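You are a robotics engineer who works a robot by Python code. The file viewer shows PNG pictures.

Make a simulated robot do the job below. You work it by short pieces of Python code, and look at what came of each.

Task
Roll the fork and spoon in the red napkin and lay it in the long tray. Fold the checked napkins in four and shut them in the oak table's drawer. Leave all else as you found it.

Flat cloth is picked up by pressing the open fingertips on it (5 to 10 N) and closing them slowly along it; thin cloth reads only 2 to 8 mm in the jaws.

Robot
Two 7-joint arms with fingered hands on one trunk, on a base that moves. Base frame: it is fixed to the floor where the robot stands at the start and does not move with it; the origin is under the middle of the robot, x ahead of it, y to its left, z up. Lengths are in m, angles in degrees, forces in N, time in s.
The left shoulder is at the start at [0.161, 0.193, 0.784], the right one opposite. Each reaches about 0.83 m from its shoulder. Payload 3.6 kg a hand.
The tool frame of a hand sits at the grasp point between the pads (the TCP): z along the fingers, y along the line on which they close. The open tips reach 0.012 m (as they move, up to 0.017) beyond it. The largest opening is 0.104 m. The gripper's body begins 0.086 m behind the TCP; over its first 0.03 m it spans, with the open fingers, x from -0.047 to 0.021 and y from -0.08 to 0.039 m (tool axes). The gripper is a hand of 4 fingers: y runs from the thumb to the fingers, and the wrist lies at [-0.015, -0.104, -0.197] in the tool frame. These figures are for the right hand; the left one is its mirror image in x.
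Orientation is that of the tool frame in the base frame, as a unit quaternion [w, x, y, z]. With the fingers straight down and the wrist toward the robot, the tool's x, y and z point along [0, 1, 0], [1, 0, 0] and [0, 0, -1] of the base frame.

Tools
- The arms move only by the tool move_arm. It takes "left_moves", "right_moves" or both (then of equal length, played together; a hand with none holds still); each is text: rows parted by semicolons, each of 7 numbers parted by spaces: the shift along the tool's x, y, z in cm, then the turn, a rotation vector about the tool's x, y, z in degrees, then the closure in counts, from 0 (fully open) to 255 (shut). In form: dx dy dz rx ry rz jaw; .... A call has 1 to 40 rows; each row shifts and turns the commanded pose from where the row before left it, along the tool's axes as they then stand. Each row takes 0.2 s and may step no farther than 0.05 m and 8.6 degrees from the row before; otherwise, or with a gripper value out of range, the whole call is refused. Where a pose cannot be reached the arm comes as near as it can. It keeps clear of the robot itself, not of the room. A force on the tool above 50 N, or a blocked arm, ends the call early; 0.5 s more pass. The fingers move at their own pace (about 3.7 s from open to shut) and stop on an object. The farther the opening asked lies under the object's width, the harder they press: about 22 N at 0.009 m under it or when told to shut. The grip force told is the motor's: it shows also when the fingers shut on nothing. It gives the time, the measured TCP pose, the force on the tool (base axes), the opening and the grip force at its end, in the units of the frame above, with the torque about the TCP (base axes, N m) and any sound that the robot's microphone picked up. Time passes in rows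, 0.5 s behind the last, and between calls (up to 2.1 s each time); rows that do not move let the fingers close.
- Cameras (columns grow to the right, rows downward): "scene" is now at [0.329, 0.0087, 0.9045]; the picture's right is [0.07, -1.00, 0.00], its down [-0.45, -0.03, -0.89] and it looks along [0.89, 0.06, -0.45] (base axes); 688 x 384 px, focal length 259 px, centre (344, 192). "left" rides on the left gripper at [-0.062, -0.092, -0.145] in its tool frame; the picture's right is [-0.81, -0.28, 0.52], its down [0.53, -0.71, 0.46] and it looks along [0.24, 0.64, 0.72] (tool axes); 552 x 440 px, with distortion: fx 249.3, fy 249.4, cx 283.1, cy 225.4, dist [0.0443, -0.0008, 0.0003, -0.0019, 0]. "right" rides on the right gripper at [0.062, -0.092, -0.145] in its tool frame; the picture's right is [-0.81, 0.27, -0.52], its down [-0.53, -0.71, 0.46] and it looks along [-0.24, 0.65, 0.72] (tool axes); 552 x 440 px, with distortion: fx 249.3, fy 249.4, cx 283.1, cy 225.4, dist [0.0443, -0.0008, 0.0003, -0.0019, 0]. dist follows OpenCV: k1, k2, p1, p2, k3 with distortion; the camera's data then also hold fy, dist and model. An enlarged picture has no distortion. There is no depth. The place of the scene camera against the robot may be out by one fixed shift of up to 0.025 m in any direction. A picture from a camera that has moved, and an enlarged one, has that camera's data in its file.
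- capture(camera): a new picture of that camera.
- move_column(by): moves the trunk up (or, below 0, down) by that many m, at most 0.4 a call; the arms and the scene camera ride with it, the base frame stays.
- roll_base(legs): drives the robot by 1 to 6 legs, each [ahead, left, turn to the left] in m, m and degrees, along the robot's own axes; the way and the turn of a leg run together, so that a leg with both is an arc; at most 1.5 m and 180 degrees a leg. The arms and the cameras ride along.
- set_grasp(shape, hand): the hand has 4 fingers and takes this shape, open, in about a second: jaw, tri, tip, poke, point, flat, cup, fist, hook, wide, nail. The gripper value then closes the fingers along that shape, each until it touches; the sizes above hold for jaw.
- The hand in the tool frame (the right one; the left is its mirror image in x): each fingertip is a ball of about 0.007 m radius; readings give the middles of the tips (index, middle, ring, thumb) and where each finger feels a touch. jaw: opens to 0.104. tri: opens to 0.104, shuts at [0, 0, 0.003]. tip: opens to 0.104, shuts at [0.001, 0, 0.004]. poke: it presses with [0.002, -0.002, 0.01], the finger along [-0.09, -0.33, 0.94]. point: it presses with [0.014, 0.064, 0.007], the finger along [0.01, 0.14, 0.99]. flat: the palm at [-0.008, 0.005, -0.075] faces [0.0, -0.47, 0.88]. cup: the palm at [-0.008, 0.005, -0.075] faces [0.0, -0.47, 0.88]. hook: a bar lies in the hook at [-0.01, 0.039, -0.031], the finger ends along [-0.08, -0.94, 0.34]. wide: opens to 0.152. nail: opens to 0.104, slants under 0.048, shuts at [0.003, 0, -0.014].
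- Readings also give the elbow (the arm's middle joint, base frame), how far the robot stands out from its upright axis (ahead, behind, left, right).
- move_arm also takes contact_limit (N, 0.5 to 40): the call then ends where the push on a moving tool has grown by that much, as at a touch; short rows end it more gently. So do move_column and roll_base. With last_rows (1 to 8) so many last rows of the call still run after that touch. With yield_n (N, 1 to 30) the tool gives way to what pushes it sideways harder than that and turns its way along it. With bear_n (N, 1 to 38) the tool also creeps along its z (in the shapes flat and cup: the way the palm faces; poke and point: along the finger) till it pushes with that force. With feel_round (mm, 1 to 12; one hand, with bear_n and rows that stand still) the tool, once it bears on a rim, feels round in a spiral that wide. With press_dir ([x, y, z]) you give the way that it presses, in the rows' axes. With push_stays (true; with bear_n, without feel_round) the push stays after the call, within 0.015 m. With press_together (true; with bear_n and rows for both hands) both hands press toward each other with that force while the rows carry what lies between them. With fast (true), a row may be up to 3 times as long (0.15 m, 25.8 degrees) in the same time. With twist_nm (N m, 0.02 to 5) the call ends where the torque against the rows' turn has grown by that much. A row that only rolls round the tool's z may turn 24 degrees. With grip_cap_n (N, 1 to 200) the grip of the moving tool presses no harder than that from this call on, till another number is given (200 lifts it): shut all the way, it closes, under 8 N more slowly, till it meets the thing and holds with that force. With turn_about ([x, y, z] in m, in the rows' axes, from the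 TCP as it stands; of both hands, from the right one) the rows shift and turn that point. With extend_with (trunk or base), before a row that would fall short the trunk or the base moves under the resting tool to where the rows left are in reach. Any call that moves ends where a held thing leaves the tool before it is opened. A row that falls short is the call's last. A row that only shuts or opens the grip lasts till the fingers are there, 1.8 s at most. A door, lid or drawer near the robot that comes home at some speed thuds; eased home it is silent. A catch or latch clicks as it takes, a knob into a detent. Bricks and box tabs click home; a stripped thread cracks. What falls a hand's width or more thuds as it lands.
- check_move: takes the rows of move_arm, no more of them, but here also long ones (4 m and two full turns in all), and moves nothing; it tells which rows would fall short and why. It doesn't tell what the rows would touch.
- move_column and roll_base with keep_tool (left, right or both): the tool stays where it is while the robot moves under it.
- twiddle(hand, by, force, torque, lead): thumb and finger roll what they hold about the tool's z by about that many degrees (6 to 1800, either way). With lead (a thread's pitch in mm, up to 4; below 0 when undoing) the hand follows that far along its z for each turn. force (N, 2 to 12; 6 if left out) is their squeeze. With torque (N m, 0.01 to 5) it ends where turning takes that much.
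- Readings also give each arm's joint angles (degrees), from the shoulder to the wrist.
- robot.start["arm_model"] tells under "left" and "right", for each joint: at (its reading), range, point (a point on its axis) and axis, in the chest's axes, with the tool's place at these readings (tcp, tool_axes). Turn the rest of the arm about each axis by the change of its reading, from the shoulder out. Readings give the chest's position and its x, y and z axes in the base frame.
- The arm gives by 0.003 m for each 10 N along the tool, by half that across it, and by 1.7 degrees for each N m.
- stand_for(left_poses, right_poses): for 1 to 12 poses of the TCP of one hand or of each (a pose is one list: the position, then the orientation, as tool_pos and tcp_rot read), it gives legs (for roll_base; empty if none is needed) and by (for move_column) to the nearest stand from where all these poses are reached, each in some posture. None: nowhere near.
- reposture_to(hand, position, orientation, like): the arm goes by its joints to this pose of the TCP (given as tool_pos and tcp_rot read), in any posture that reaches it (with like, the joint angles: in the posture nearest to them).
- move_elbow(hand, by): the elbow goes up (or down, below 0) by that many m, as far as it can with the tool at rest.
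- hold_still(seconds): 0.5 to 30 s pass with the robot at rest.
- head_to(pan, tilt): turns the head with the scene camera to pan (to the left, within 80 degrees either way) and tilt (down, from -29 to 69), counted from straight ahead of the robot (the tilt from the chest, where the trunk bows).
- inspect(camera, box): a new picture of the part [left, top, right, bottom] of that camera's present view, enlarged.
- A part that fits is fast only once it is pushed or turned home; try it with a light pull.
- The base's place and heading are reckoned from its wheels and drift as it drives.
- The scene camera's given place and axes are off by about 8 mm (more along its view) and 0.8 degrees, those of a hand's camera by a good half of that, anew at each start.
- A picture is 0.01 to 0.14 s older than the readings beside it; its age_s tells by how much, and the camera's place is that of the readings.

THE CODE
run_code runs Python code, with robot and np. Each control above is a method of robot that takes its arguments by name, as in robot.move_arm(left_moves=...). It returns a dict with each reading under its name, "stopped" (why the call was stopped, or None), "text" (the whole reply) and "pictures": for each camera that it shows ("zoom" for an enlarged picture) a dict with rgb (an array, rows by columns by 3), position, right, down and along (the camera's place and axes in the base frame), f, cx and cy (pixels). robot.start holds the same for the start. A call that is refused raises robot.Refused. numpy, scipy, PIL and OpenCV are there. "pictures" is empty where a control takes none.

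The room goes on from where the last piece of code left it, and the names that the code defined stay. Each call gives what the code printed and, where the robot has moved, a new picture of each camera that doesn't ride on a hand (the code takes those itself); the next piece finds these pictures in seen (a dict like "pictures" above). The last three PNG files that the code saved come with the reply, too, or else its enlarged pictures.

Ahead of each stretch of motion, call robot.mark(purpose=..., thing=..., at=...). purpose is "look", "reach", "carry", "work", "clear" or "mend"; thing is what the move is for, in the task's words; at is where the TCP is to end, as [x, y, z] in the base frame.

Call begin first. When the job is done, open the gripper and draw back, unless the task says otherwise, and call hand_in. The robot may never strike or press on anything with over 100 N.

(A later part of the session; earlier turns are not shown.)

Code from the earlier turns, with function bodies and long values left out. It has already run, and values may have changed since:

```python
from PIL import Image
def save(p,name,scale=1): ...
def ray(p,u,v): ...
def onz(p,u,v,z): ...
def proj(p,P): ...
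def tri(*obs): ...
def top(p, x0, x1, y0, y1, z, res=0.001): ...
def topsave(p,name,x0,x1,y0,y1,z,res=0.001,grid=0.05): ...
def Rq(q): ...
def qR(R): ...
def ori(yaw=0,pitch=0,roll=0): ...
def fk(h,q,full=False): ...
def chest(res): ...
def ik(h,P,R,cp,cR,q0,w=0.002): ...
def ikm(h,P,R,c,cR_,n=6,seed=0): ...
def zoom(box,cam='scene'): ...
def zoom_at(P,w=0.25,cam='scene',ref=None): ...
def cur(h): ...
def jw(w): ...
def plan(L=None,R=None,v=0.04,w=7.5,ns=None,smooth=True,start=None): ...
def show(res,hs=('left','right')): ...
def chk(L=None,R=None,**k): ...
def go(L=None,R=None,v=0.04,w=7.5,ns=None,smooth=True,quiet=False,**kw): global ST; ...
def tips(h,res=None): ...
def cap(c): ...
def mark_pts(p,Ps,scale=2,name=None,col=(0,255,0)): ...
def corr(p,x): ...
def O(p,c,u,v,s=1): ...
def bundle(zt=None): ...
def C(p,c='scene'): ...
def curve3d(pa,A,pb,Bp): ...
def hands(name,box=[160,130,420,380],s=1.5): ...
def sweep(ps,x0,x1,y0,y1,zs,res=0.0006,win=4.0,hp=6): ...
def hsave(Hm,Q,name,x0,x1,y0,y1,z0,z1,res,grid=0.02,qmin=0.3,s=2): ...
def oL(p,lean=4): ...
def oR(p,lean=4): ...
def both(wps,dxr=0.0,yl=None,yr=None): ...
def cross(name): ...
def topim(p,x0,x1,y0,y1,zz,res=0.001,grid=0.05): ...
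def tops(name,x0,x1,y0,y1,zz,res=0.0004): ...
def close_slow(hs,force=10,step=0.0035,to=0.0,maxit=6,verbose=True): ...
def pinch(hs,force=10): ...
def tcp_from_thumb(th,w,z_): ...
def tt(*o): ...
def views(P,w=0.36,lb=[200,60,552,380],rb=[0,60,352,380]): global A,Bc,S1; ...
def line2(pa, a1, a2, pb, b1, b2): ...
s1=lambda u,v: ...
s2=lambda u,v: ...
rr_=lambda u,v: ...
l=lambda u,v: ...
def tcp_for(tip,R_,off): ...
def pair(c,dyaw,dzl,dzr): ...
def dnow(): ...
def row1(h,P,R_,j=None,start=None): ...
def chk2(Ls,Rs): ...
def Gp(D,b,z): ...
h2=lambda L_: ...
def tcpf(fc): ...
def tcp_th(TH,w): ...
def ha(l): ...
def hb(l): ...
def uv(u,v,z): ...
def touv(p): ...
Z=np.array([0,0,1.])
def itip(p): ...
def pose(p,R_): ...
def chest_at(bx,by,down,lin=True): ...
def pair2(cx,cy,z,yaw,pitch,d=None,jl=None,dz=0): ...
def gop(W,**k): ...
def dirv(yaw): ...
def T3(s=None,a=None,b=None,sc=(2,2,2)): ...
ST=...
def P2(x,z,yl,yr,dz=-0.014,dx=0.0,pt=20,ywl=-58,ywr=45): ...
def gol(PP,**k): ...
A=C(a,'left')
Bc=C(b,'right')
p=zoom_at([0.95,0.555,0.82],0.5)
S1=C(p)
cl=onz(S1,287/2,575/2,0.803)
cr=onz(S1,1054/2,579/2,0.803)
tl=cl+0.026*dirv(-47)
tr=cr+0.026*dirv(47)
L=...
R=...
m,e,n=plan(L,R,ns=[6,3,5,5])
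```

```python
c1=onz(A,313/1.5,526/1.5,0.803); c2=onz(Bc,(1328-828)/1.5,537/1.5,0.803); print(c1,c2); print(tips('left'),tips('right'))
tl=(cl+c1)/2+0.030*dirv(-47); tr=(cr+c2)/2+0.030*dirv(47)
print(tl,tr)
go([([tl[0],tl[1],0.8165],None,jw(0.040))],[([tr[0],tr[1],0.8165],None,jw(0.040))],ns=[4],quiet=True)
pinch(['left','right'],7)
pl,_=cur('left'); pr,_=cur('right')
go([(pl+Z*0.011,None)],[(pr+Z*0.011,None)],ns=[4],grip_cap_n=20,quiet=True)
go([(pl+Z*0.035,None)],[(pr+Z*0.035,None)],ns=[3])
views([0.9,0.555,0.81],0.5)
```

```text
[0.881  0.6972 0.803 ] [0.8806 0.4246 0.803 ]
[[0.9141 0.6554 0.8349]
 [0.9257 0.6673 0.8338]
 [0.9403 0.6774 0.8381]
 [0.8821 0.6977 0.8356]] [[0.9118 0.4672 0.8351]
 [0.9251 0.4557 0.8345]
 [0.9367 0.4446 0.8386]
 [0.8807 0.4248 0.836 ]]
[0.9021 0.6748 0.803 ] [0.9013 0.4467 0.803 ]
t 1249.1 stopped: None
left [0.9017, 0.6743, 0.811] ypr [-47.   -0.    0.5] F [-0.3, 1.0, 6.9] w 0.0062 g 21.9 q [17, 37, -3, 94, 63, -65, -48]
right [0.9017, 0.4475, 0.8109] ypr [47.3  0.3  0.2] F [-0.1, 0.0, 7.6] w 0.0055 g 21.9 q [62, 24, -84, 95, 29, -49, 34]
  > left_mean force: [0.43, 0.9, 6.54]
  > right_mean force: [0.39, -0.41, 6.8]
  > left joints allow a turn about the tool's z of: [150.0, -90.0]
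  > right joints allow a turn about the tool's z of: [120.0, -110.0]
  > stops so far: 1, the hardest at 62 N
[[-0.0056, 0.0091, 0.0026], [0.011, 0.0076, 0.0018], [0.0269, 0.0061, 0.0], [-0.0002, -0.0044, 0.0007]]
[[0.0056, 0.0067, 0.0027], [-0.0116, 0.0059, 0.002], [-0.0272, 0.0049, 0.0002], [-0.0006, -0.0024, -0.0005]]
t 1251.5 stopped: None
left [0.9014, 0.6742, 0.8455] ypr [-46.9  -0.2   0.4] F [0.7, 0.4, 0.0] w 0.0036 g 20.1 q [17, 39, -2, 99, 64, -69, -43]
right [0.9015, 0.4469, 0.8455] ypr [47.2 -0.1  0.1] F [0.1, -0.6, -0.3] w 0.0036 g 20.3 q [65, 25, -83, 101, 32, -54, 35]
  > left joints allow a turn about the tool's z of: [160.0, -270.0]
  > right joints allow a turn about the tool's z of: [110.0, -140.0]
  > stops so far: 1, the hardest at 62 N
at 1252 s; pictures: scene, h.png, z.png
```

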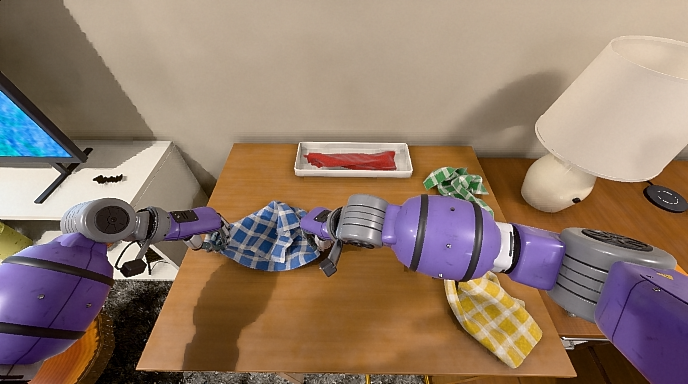

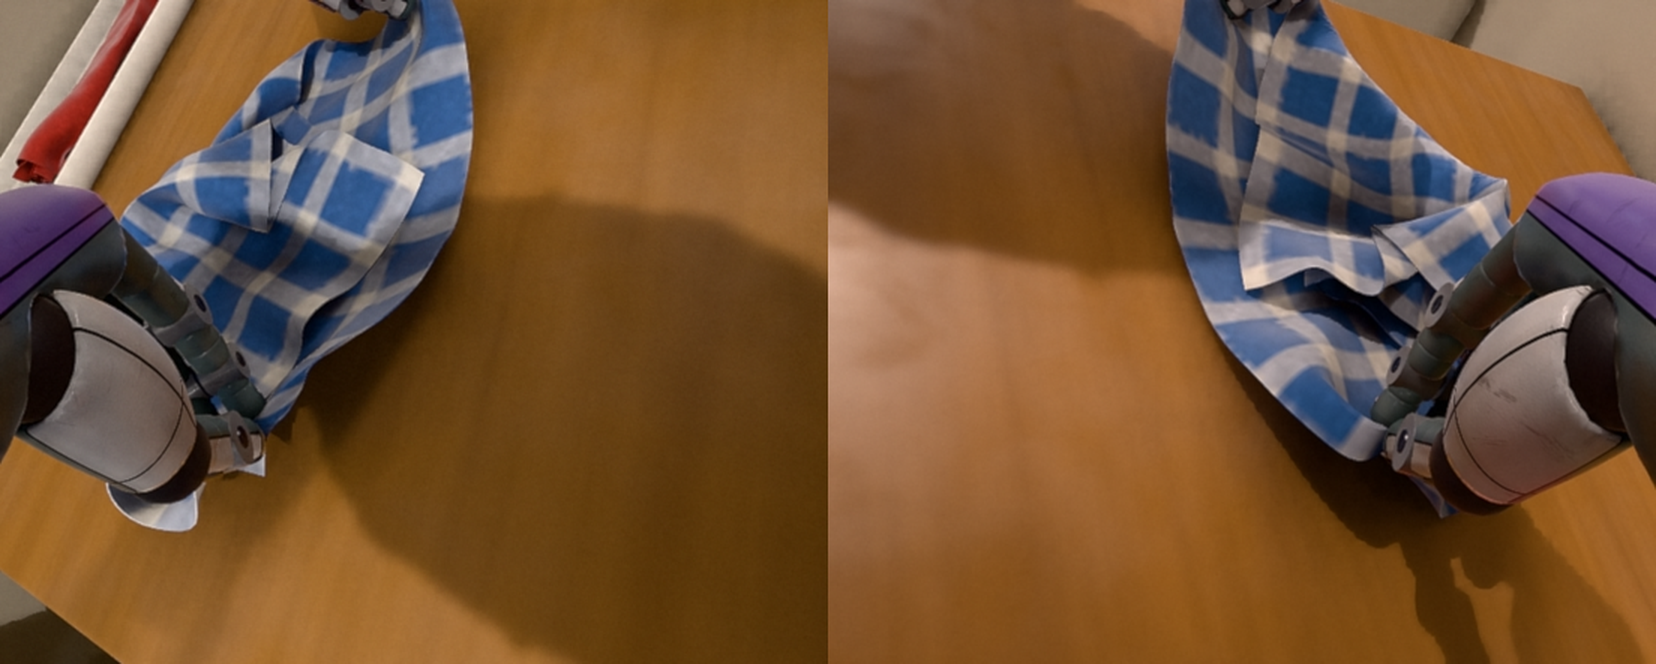

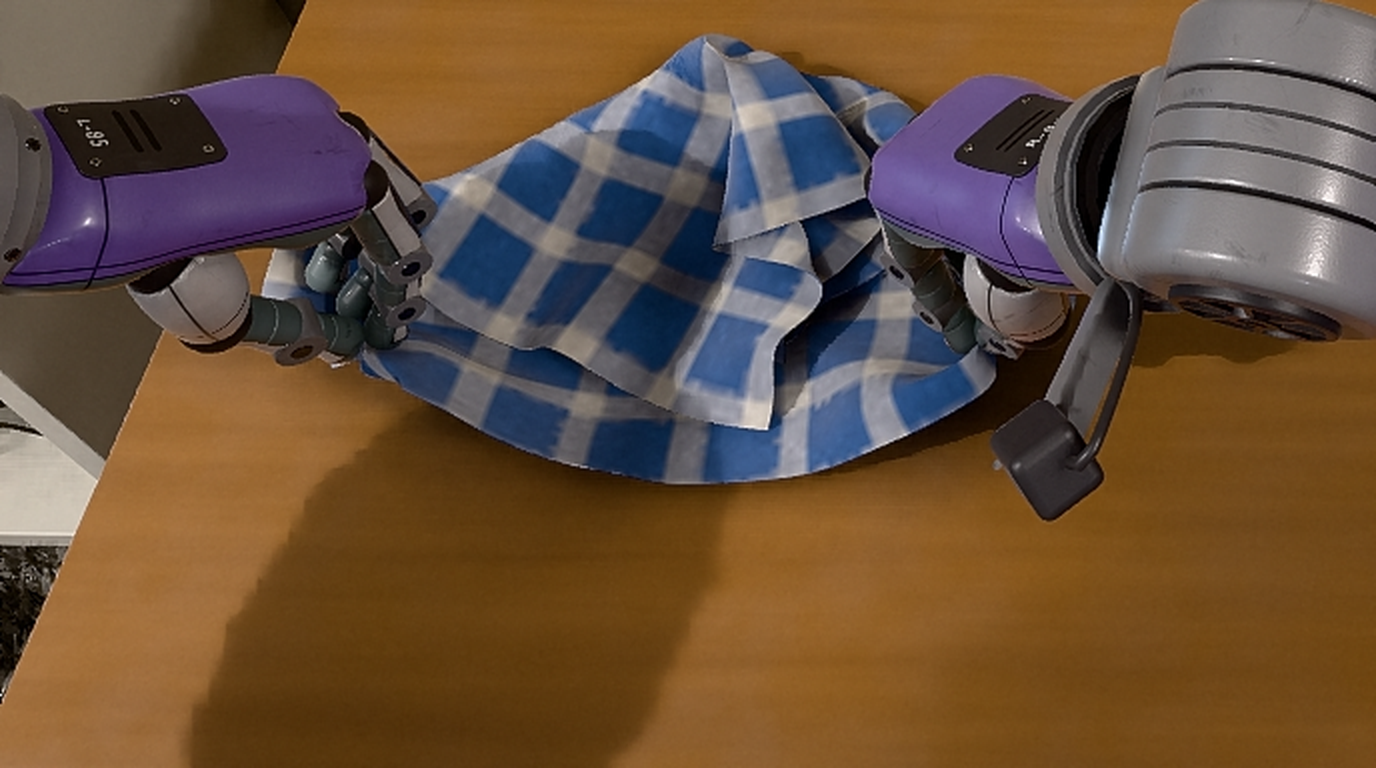

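```python
robot.mark(purpose='mend',thing='blue checked napkin',at=[0.86,0.67,1.125])
yl,yr=0.669,0.435
gol([P2(0.89,0.95,yl+0.004,yr+0.008,dz=0,pt=8,ywl=-52,ywr=46),P2(0.86,1.135,yl,yr,dz=0)],ns=[5,9])
p=zoom_at([0.87,0.555,0.98],0.62); save(p,'z.png',2); S1=C(p)
a=cap('left'); b=cap('right')
im=Image.fromarray(np.hstack([a['rgb'],b['rgb']]).astype('uint8')); im.resize((int(im.width*1.4),int(im.height*1.4)),Image.LANCZOS).save('h.png')
```

```text
t 1254.8 stopped: None
left [0.8603, 0.6697, 1.1352] ypr [-58.2  20.1  -0.1] F [0.9, 0.7, -0.1] w 0.0036 g 20.1 q [22, 54, 26, 119, 103, -86, -32]
right [0.8589, 0.4343, 1.1343] ypr [44.9 20.  -0.1] F [0.2, -0.6, -0.4] w 0.0027 g 20.1 q [82, 34, -63, 141, 41, -78, 51]
  > left joints allow a turn about the tool's z of: [160.0, -70.0]
  > right joints allow a turn about the tool's z of: [40.0, -230.0]
  > stops so far: 1, the hardest at 62 N
at 1256 s; pictures: scene, z.png, h.png
```

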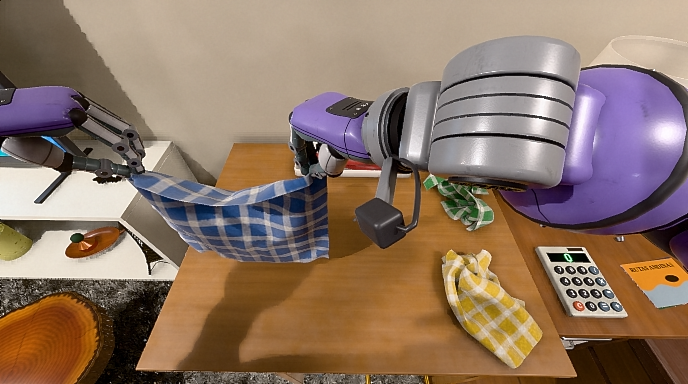

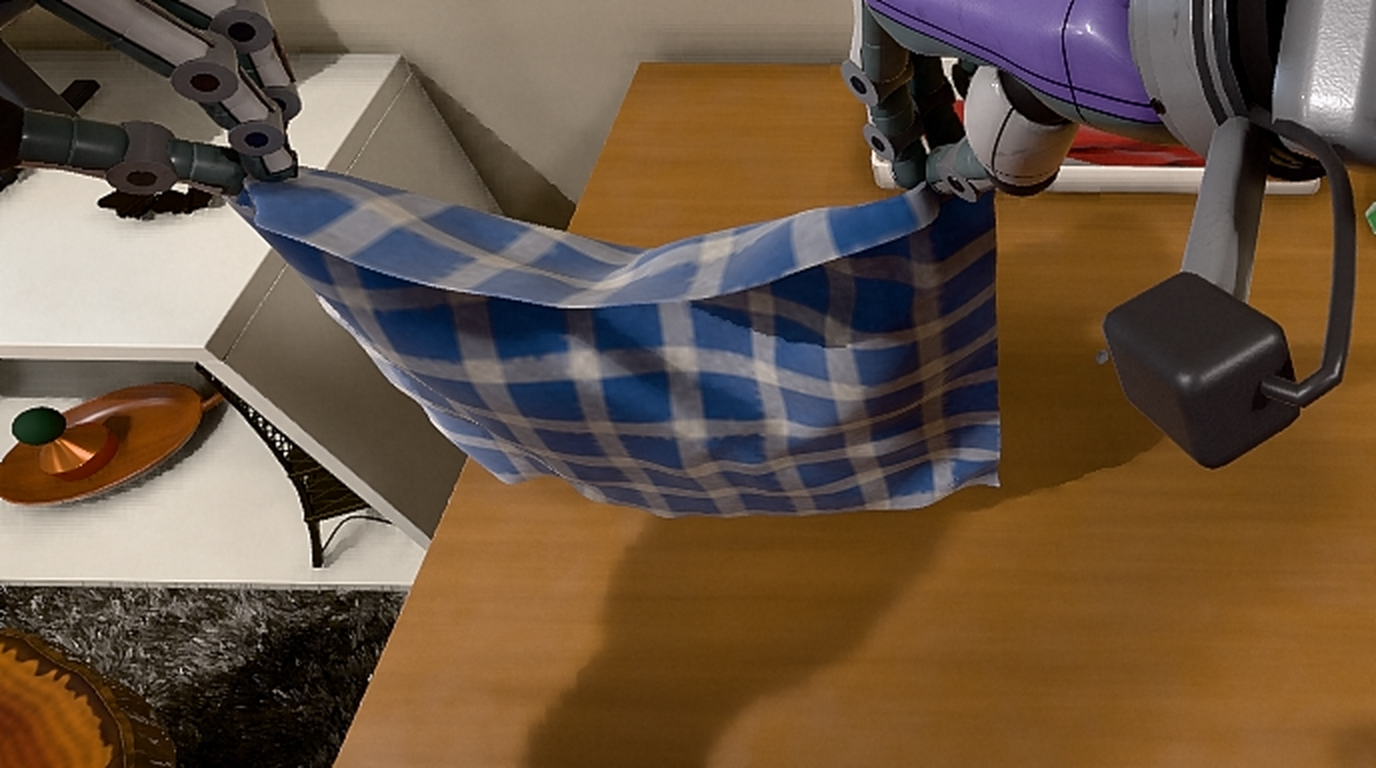

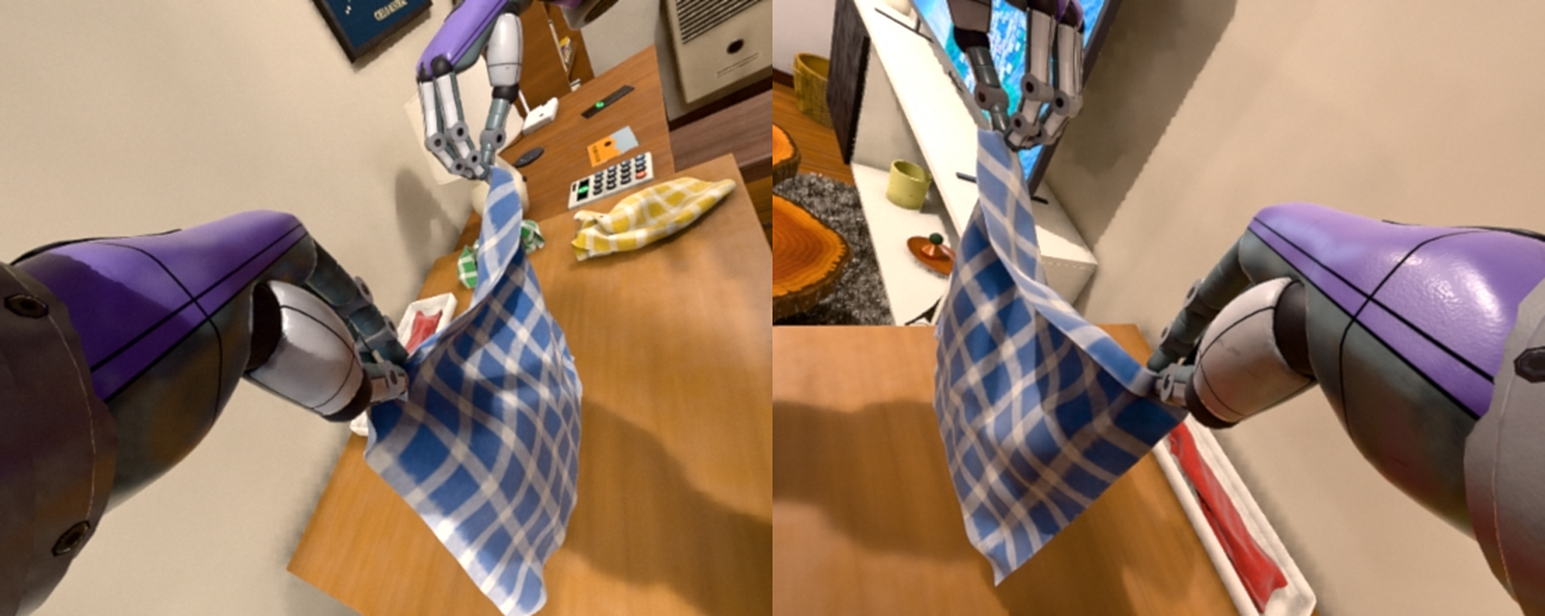

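```python
A,Bc=C(a,'left'),C(b,'right')
print('RB',tt((S1,1000/2,486/2),(Bc,(997-773)/1.4,585/1.4)))
print('LB',tt((S1,510/2,484/2),(A,537/1.4,613/1.4)))
print('top mid',curve3d(S1,[(600/2,307/2),(700/2,300/2)],A,[(410/1.4,358/1.4),(450/1.4,322/1.4),(480/1.4,305/1.4),(510/1.4,265/1.4),(526/1.4,215/1.4)]))
print('bot mid',curve3d(S1,[(660/2,516/2),(800/2,516/2),(920/2,506/2)],A,[(545/1.4,580/1.4),(565/1.4,530/1.4),(581/1.4,460/1.4),(582/1.4,400/1.4),(572/1.4,360/1.4)]))
```

```text
RB ([0.8498, 0.4198, 0.9178], [0.0031, 0.0031])
LB ([0.8915, 0.708, 0.8496], [0.0052, 0.0052])
top mid [(array([0.8116, 0.5363, 1.1229]), [0.0008, 0.0008]), (array([0.8425, 0.5232, 1.084 ]), [0.0, 0.0])]
bot mid [(array([0.8458, 0.595 , 0.9002]), [0.0022, 0.0022]), (array([0.9609, 0.5958, 0.6433]), [0.0, 0.0]), (array([0.8716, 0.4714, 0.8521]), [0.0, 0.0])]
at 1256 s; pictures: none, as the robot has not moved
```

```python
robot.mark(purpose='work',thing='blue checked napkin',at=[0.835,0.68,1.10])
yl,yr=0.678,0.424
gol([P2(0.835,1.10,yl,yr,dz=0)],ns=[5])
views([0.85,0.555,0.95],0.6,lb=[250,200,500,440],rb=[50,200,300,440])
```

```text
NOT MOVED right hand would fall short: row 4, 5 (row 4: joint 4 at its end (1 is at the shoulder); short by 0.008 m and 0.0 degrees; no clear posture reaches the last pose from here; it does with the base -0.071 m ahead and 0.071 to the left; it does with the tool turned by [-11.0, 11.0, 0.0] degrees about the base axes; with extend_with the robot looks for a place from which the rows are in reach)
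left fingertips at the last pose, as now bent (base frame): [[0.835, 0.667, 1.1], [0.849, 0.676, 1.1], [0.861, 0.688, 1.102], [0.834, 0.68, 1.098]]
right fingertips at the last pose, as now bent (base frame): [[0.837, 0.433, 1.1], [0.849, 0.422, 1.1], [0.856, 0.407, 1.101], [0.836, 0.422, 1.1]]
at 1257 s; pictures: scene, h.png, z.png
```

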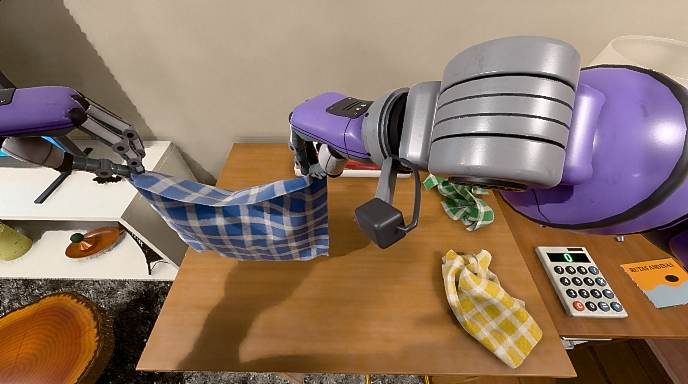

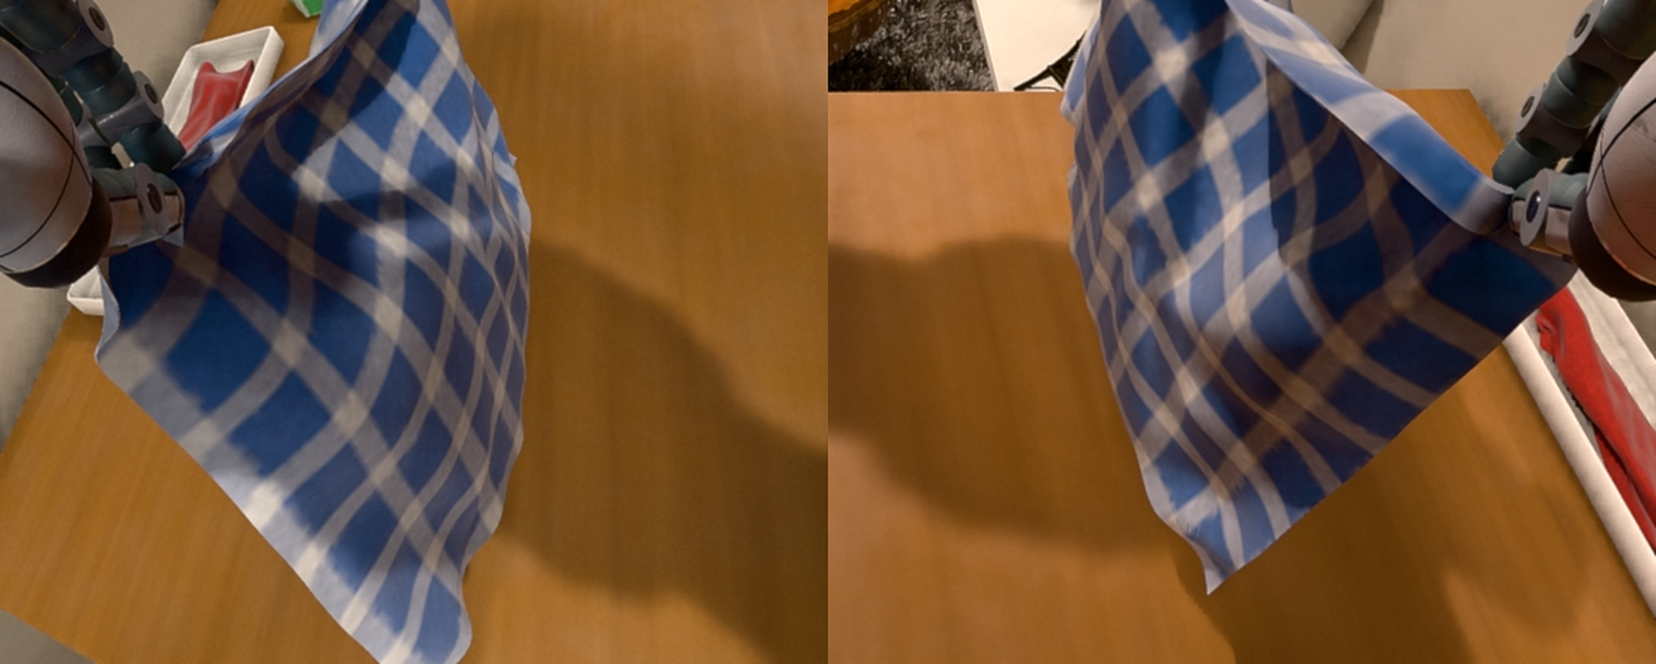

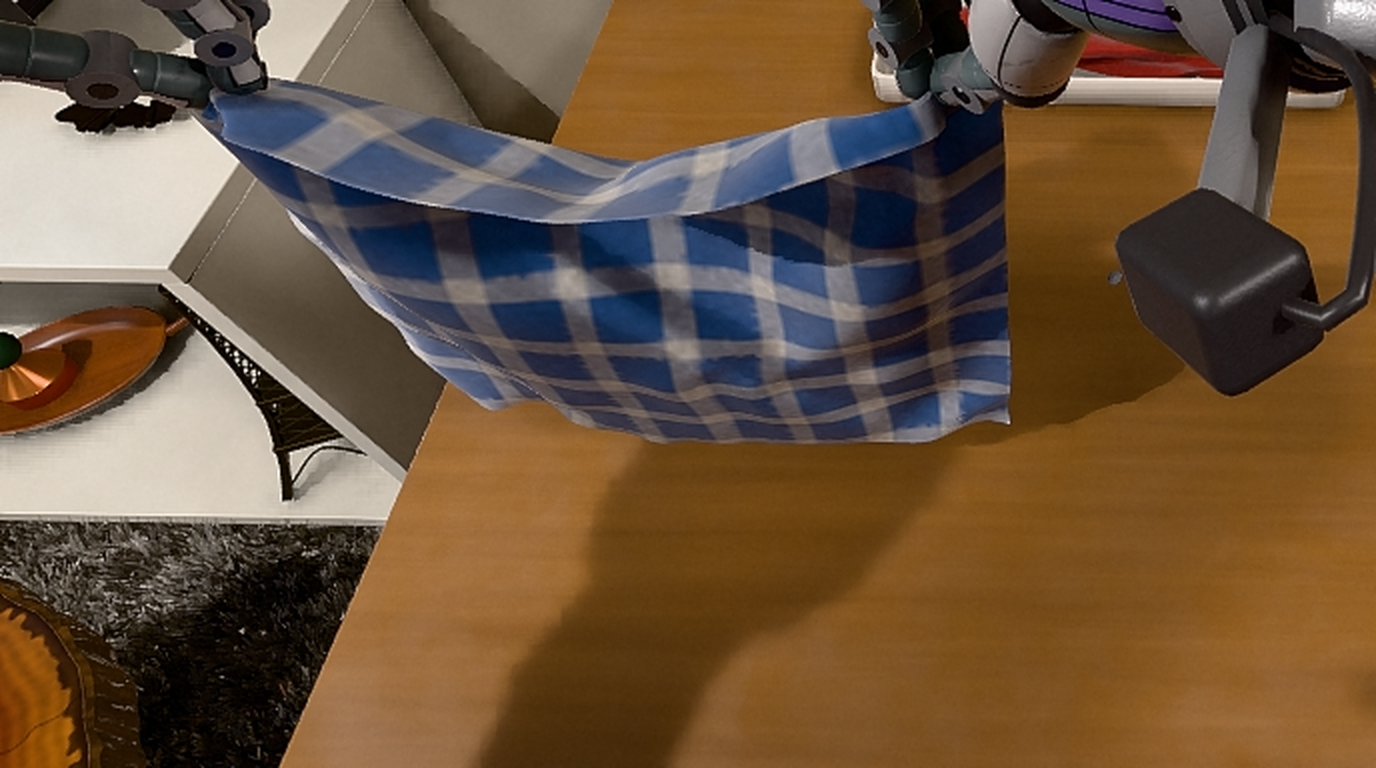

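```python
robot.mark(purpose='work',thing='blue checked napkin',at=[1.035,0.678,0.94])
k=dict(yl=yl,yr=yr,dz=0)
gol([P2(0.85,1.095,**k),P2(0.856,1.072,**k),P2(0.905,1.047,**k),P2(0.975,0.994,**k),P2(1.035,0.942,**k)],ns=[5,3,4,5,5])
views([0.92,0.555,0.85],0.55)
```

```text
t 1262.3 stopped: None
left [1.035, 0.6782, 0.9418] ypr [-58.1  20.1  -0.2] F [0.6, -0.8, 0.1] w 0.0036 g 20.1 q [48, 35, -4, 65, 86, -78, -70]
right [1.0355, 0.4247, 0.9431] ypr [44.9 20.   0.1] F [0.1, 0.8, -0.4] w 0.0021 g 20.4 q [72, 30, -75, 92, 39, -33, 27]
  > left joints allow a turn about the tool's z of: [40.0, -220.0]
  > right joints allow a turn about the tool's z of: [190.0, -10.0]
  > stops so far: 1, the hardest at 62 N
at 1262 s; pictures: scene, h.png, z.png
```

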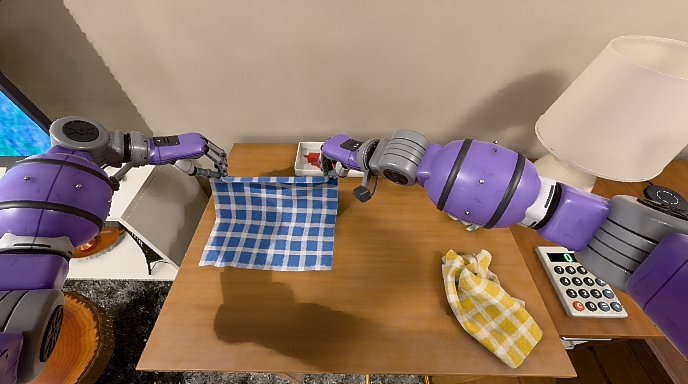

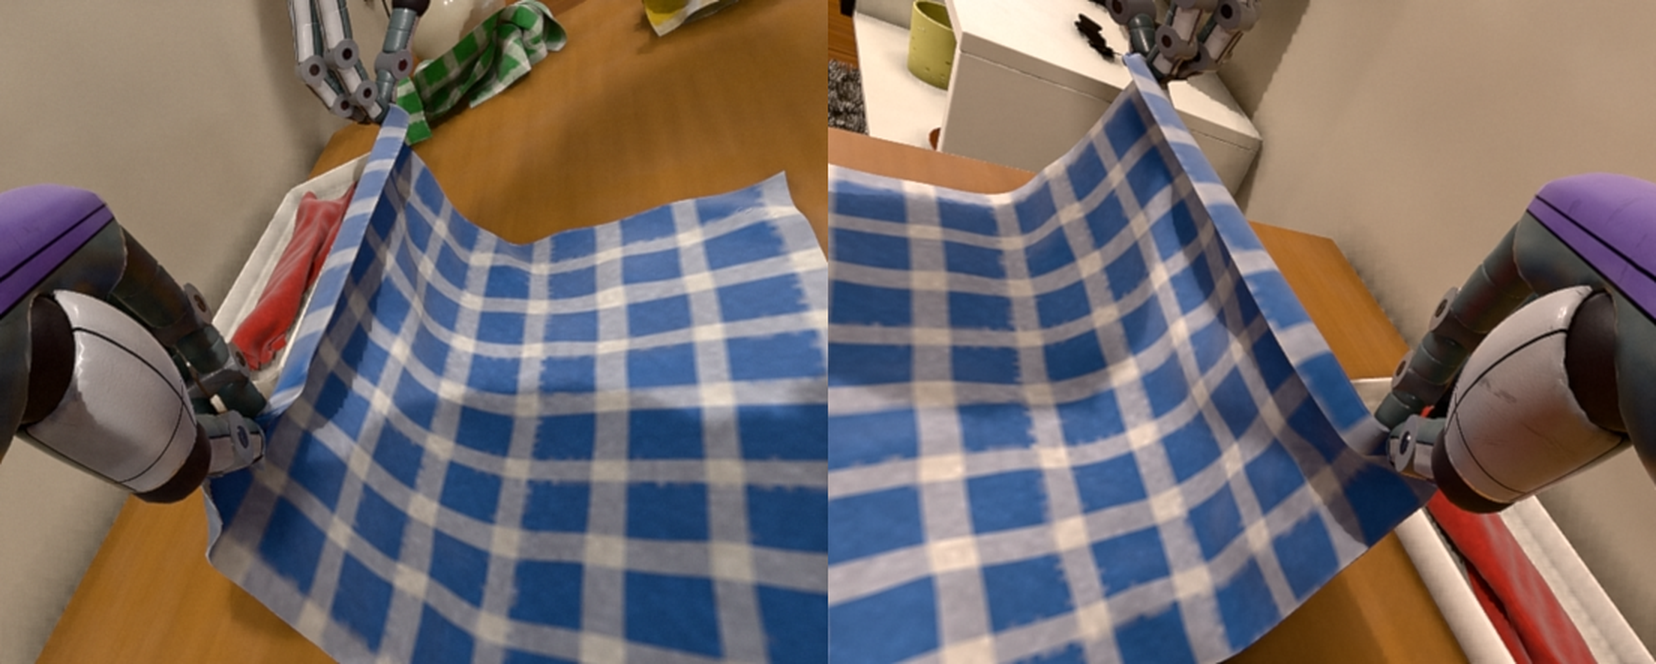

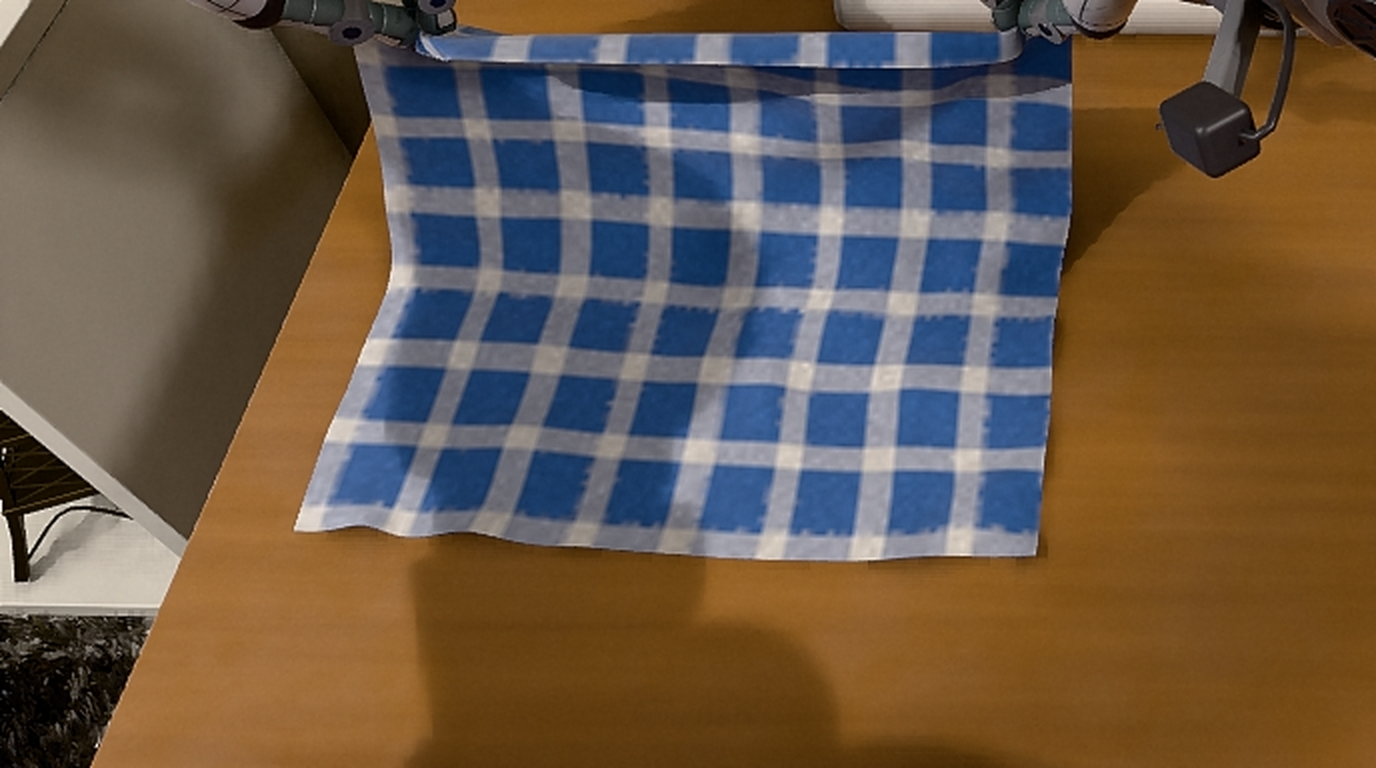

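```python
bl=onz(S1,294/2,531/2,0.803); br=onz(S1,1037/2,555/2,0.803); print(bl,br, onz(S1,390/2,285/2,0.806),onz(S1,1057/2,305/2,0.806))
robot.mark(purpose='work',thing='blue checked napkin',at=[0.88,0.69,0.835])
gol([P2(0.985,0.932,yl+0.002,yr+0.002,dz=0),P2(0.93,0.885,yl+0.005,yr+0.005,dz=0,pt=14,ywl=-54),P2(0.885,0.842,yl+0.008,yr+0.008,dz=0,dx=-0.005,pt=6,ywl=-50)],ns=[4,5,5])
views([0.92,0.555,0.82],0.5)
```

```text
[0.877  0.7277 0.803 ] [0.8671 0.4207 0.803 ] [0.9953 0.7244 0.806 ] [0.985  0.4152 0.806 ]
t 1265.7 stopped: None
left [0.8851, 0.6862, 0.8418] ypr [-50.    5.9   0.4] F [0.7, -0.6, 0.0] w 0.0036 g 19.6 q [11, 40, 4, 98, 74, -65, -55]
right [0.8798, 0.4328, 0.8419] ypr [44.9  6.3 -0.1] F [0.3, 1.0, -0.4] w 0.0008 g 19.9 q [55, 30, -78, 108, 19, -52, 38]
  > left joints allow a turn about the tool's z of: [150.0, -90.0]
  > right joints allow a turn about the tool's z of: [110.0, -40.0]
  > stops so far: 1, the hardest at 62 N
at 1266 s; pictures: scene, h.png, z.png
```

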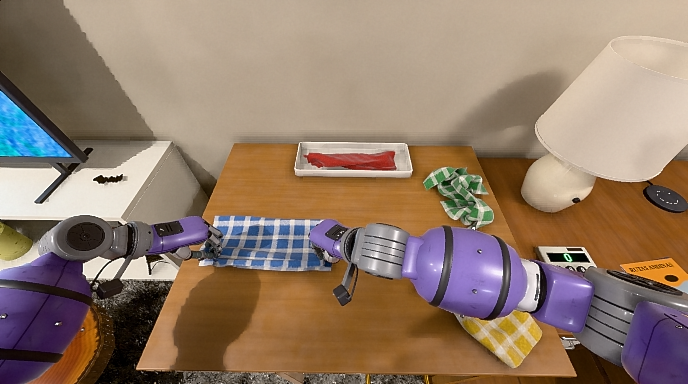

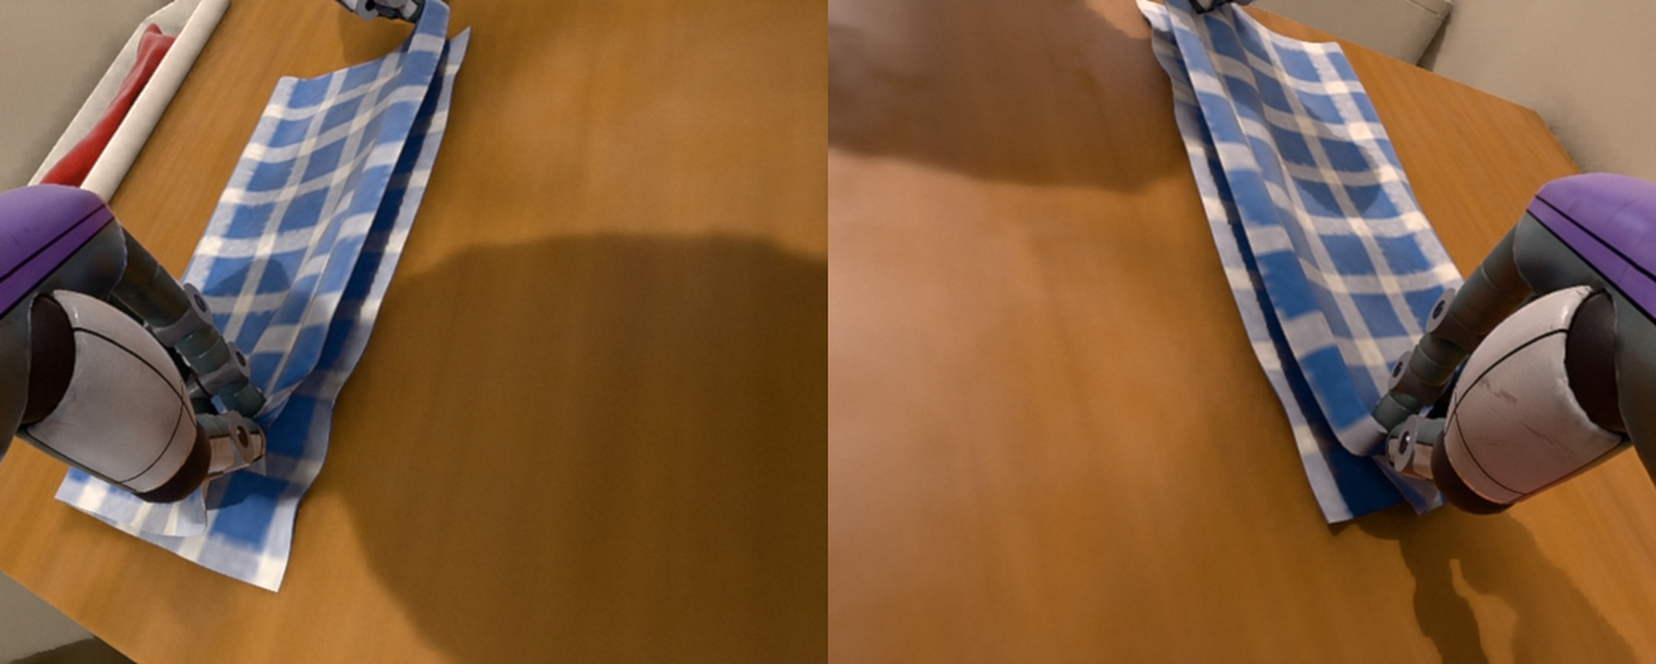

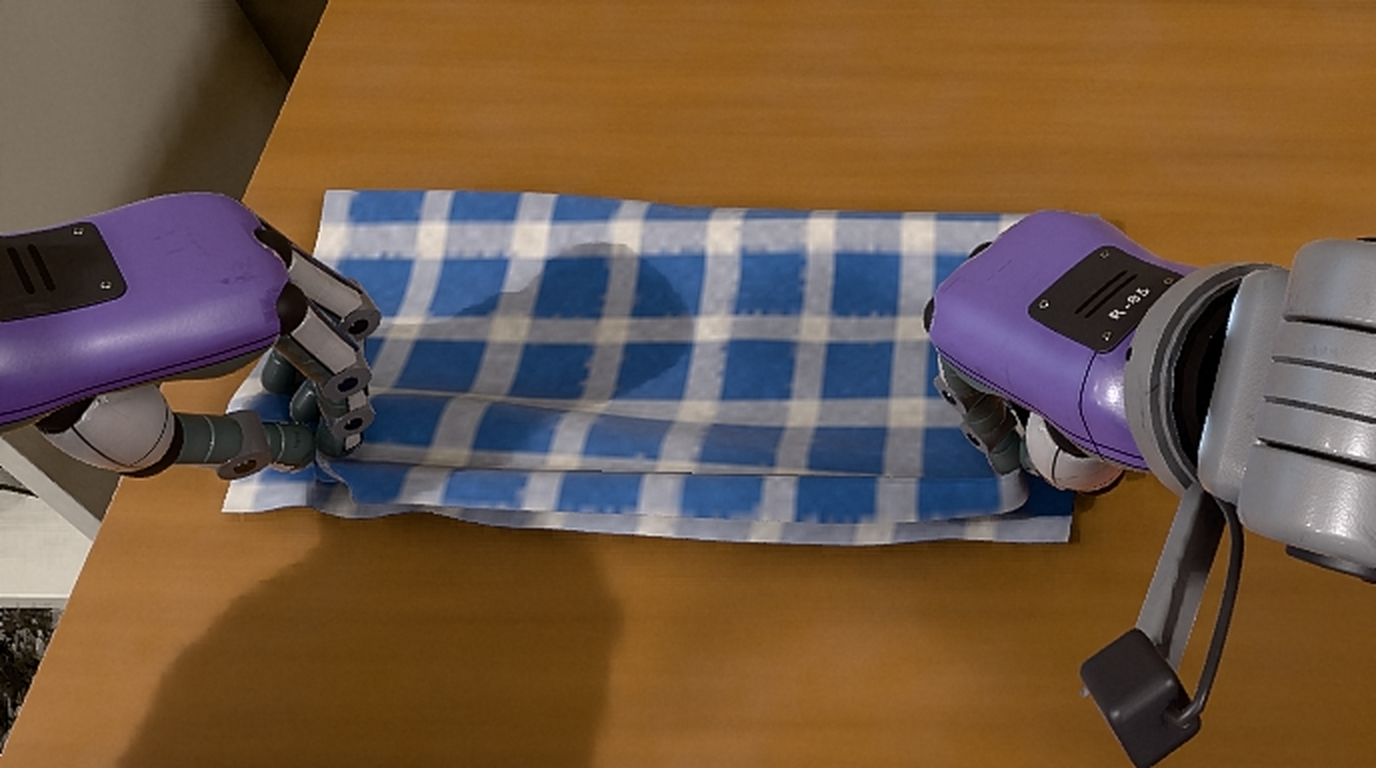

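```python
for q in [(327,190),(700,208),(1000,214),(222,512),(700,541),(1070,541)]: print(q,np.round(onz(S1,q[0]/2,q[1]/2,0.805),4))
print('top hem',curve3d(S1,[(500/2,508/2),(700/2,517/2),(900/2,519/2)],Bc,[((1340-828)/1.5,445/1.5),((1300-828)/1.5,375/1.5),((1250-828)/1.5,245/1.5),((1205-828)/1.5,135/1.5),((1180-828)/1.5,55/1.5)]))
print('top hem',curve3d(S1,[(500/2,508/2),(700/2,517/2),(900/2,519/2)],A,[(268/1.5,420/1.5),(318/1.5,365/1.5),(350/1.5,262/1.5),(395/1.5,170/1.5),(435/1.5,70/1.5),(448/1.5,20/1.5)]))
print('fold L',tt((S1,327/2,190/2),(A,55/1.5,497/1.5),(Bc,(1337-828)/1.5,43/1.5)))
```

```text
(327, 190) [1.0151 0.7329 0.805 ]
(700, 208) [1.0065 0.5772 0.805 ]
(1000, 214) [1.0038 0.4541 0.805 ]
(222, 512) [0.8754 0.7261 0.805 ]
(700, 541) [0.8648 0.5525 0.805 ]
(1070, 541) [0.865 0.421 0.805]
top hem [(array([0.8638, 0.6142, 0.8352]), [0.0, 0.0]), (array([0.8624, 0.5466, 0.8313]), [0.0, 0.0]), (array([0.8643, 0.4791, 0.825 ]), [0.0001, 0.0001])]
top hem [(array([0.8598, 0.6104, 0.8444]), [0.0001, 0.0001]), (array([0.8613, 0.5459, 0.8339]), [0.0001, 0.0001]), (array([0.8637, 0.4788, 0.8268]), [0.0, 0.0])]
fold L ([1.0074, 0.7259, 0.8155], [0.0006, 0.0007, 0.0002])
at 1266 s; pictures: none, as the robot has not moved
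```

```python
robot.mark(purpose='clear',thing='blue checked napkin',at=[0.88,0.71,0.87])
pl=np.array([0.893,0.696,0.8185]); pr=np.array([0.886,0.442,0.8185])
go([(pl,ori(-47,0,0),None)],[(pr,ori(47,0,0),None)],ns=[4],quiet=True)
go([(pl-0.008*dirv(-47)+Z*0.002,None,jw(0.028)),(pl-0.012*dirv(-47)+Z*0.055,None,jw(0.04))],
   [(pr-0.008*dirv(47)+Z*0.002,None,jw(0.028)),(pr-0.012*dirv(47)+Z*0.055,None,jw(0.04))],ns=[7,5])
views([0.92,0.555,0.82],0.5,lb=[200,100,552,440],rb=[0,100,352,440])
```

```text
t 1270.1 stopped: None
left [0.885, 0.7053, 0.8741] ypr [-46.8   0.1  -0. ] F [0.9, 0.6, 0.0] w 0.0405 g 0.1 q [13, 44, 5, 102, 70, -71, -44]
right [0.8773, 0.4328, 0.8735] ypr [47.2 -0.1  0.3] F [-0.1, -0.7, -0.5] w 0.0405 g 0.0 q [62, 29, -78, 111, 31, -61, 35]
  > left joints allow a turn about the tool's z of: [160.0, -280.0]
  > right joints allow a turn about the tool's z of: [80.0, -190.0]
  > stops so far: 1, the hardest at 62 N
at 1270 s; pictures: scene, h.png, z.png
```

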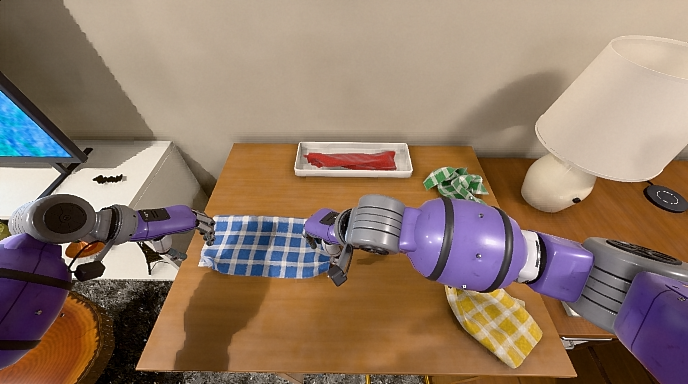

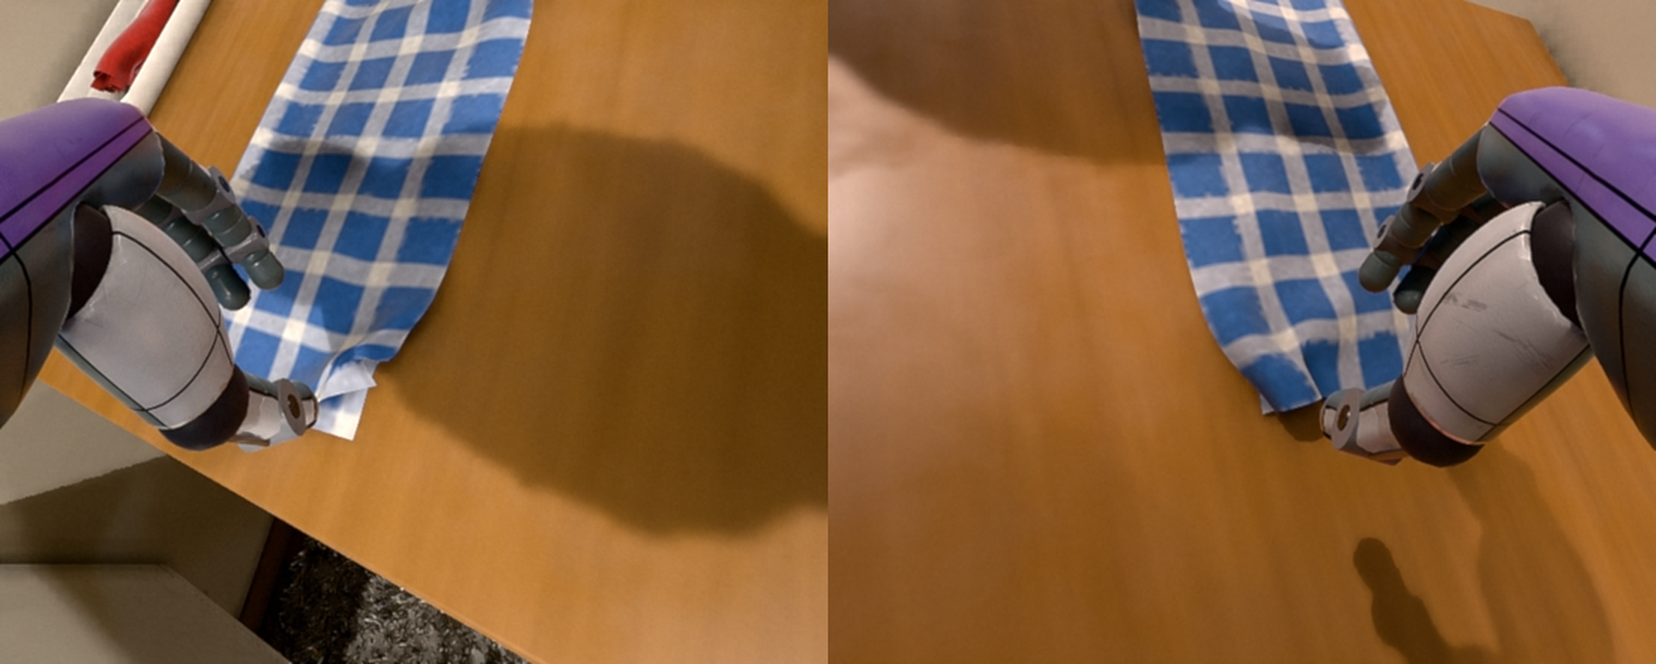

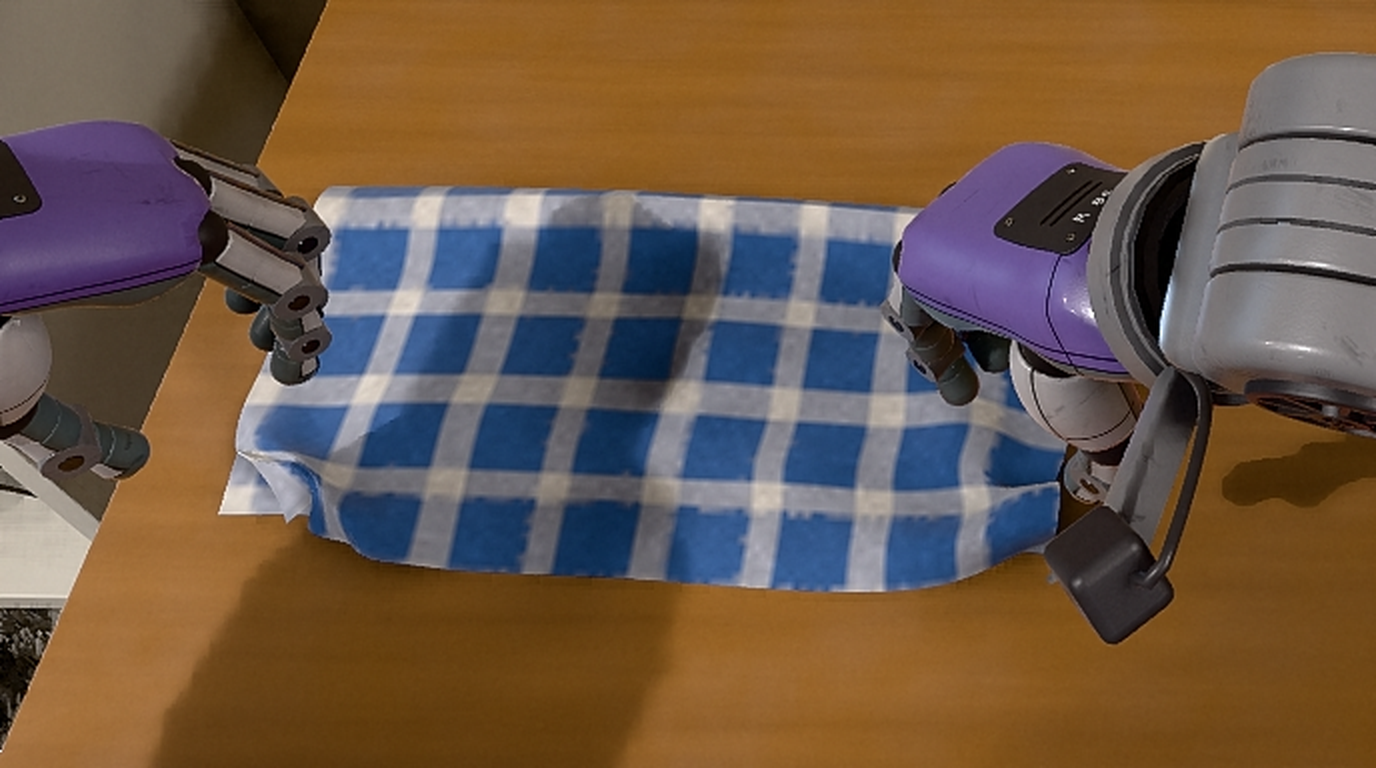

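```python
robot.mark(purpose='reach',thing='blue checked napkin',at=[0.99,0.47,0.88])
L=[([0.95,0.62,0.895],ori(-65,3,0),None),([0.99,0.50,0.885],ori(-82,0,0),jw(0.046))]
R=[([0.875,0.425,0.875],ori(55,0,0),None),([0.878,0.42,0.875],ori(65,0,0),jw(0.048))]
m,e,n=plan(L,R,ns=[4,5]); t=robot.check_move(**m)['text']; print(t[:400])
# test final grasp poses for self clearance
for ywl,ywr in [(-90,80),(-80,65),(-90,50)]:
    L2=L+[([0.985,0.445,0.8165],ori(ywl,0,0),None)]; R2=R+[([0.885,0.445,0.8165],ori(ywr,0,0),None)]
    m,e,n=plan(L2,R2,ns=[4,5,4]); print(ywl,ywr,robot.check_move(**m)['text'][:330])
```

```text
every row is in reach
left fingertips at the last pose, as now bent (base frame): [[0.987, 0.472, 0.881], [1.004, 0.474, 0.881], [1.021, 0.476, 0.885], [0.987, 0.527, 0.882]]
right fingertips at the last pose, as now bent (base frame): [[0.884, 0.448, 0.871], [0.899, 0.441, 0.871], [0.915, 0.434, 0.875], [0.866, 0.395, 0.872]]
-90 80 every row is in reach
left fingertips at the last pose, as now bent (base frame): [[0.978, 0.417, 0.813], [0.995, 0.417, 0.813], [1.012, 0.417, 0.817], [0.985, 0.472, 0.814]]
right fingertips at the last pose, as now bent (base frame): [[0.884, 0.473, 0.812], [0.901, 0.47, 0.812], [0.918, 0.468, 0.817], [0.88, 0.418, 0.813]]
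-80 65 every row is in reach
left fingertips at the last pose, as now bent (base frame): [[0.983, 0.417, 0.813], [1.0, 0.42, 0.813], [1.017, 0.423, 0.817], [0.98, 0.472, 0.814]]
right fingertips at the last pose, as now bent (base frame): [[0.891, 0.473, 0.812], [0.906, 0.465, 0.812], [0.922, 0.459, 0.817], [0.873, 0.42, 0.813]]
-90 50 every row is in reach
left fingertips at the last pose, as now bent (base frame): [[0.978, 0.417, 0.813], [0.995, 0.417, 0.813], [1.012, 0.417, 0.817], [0.985, 0.472, 0.814]]
right fingertips at the last pose, as now bent (base frame): [[0.898, 0.47, 0.812], [0.911, 0.459, 0.812], [0.924, 0.449, 0.817], [0.867, 0.424, 0.813]]
at 1270 s; pictures: scene
```

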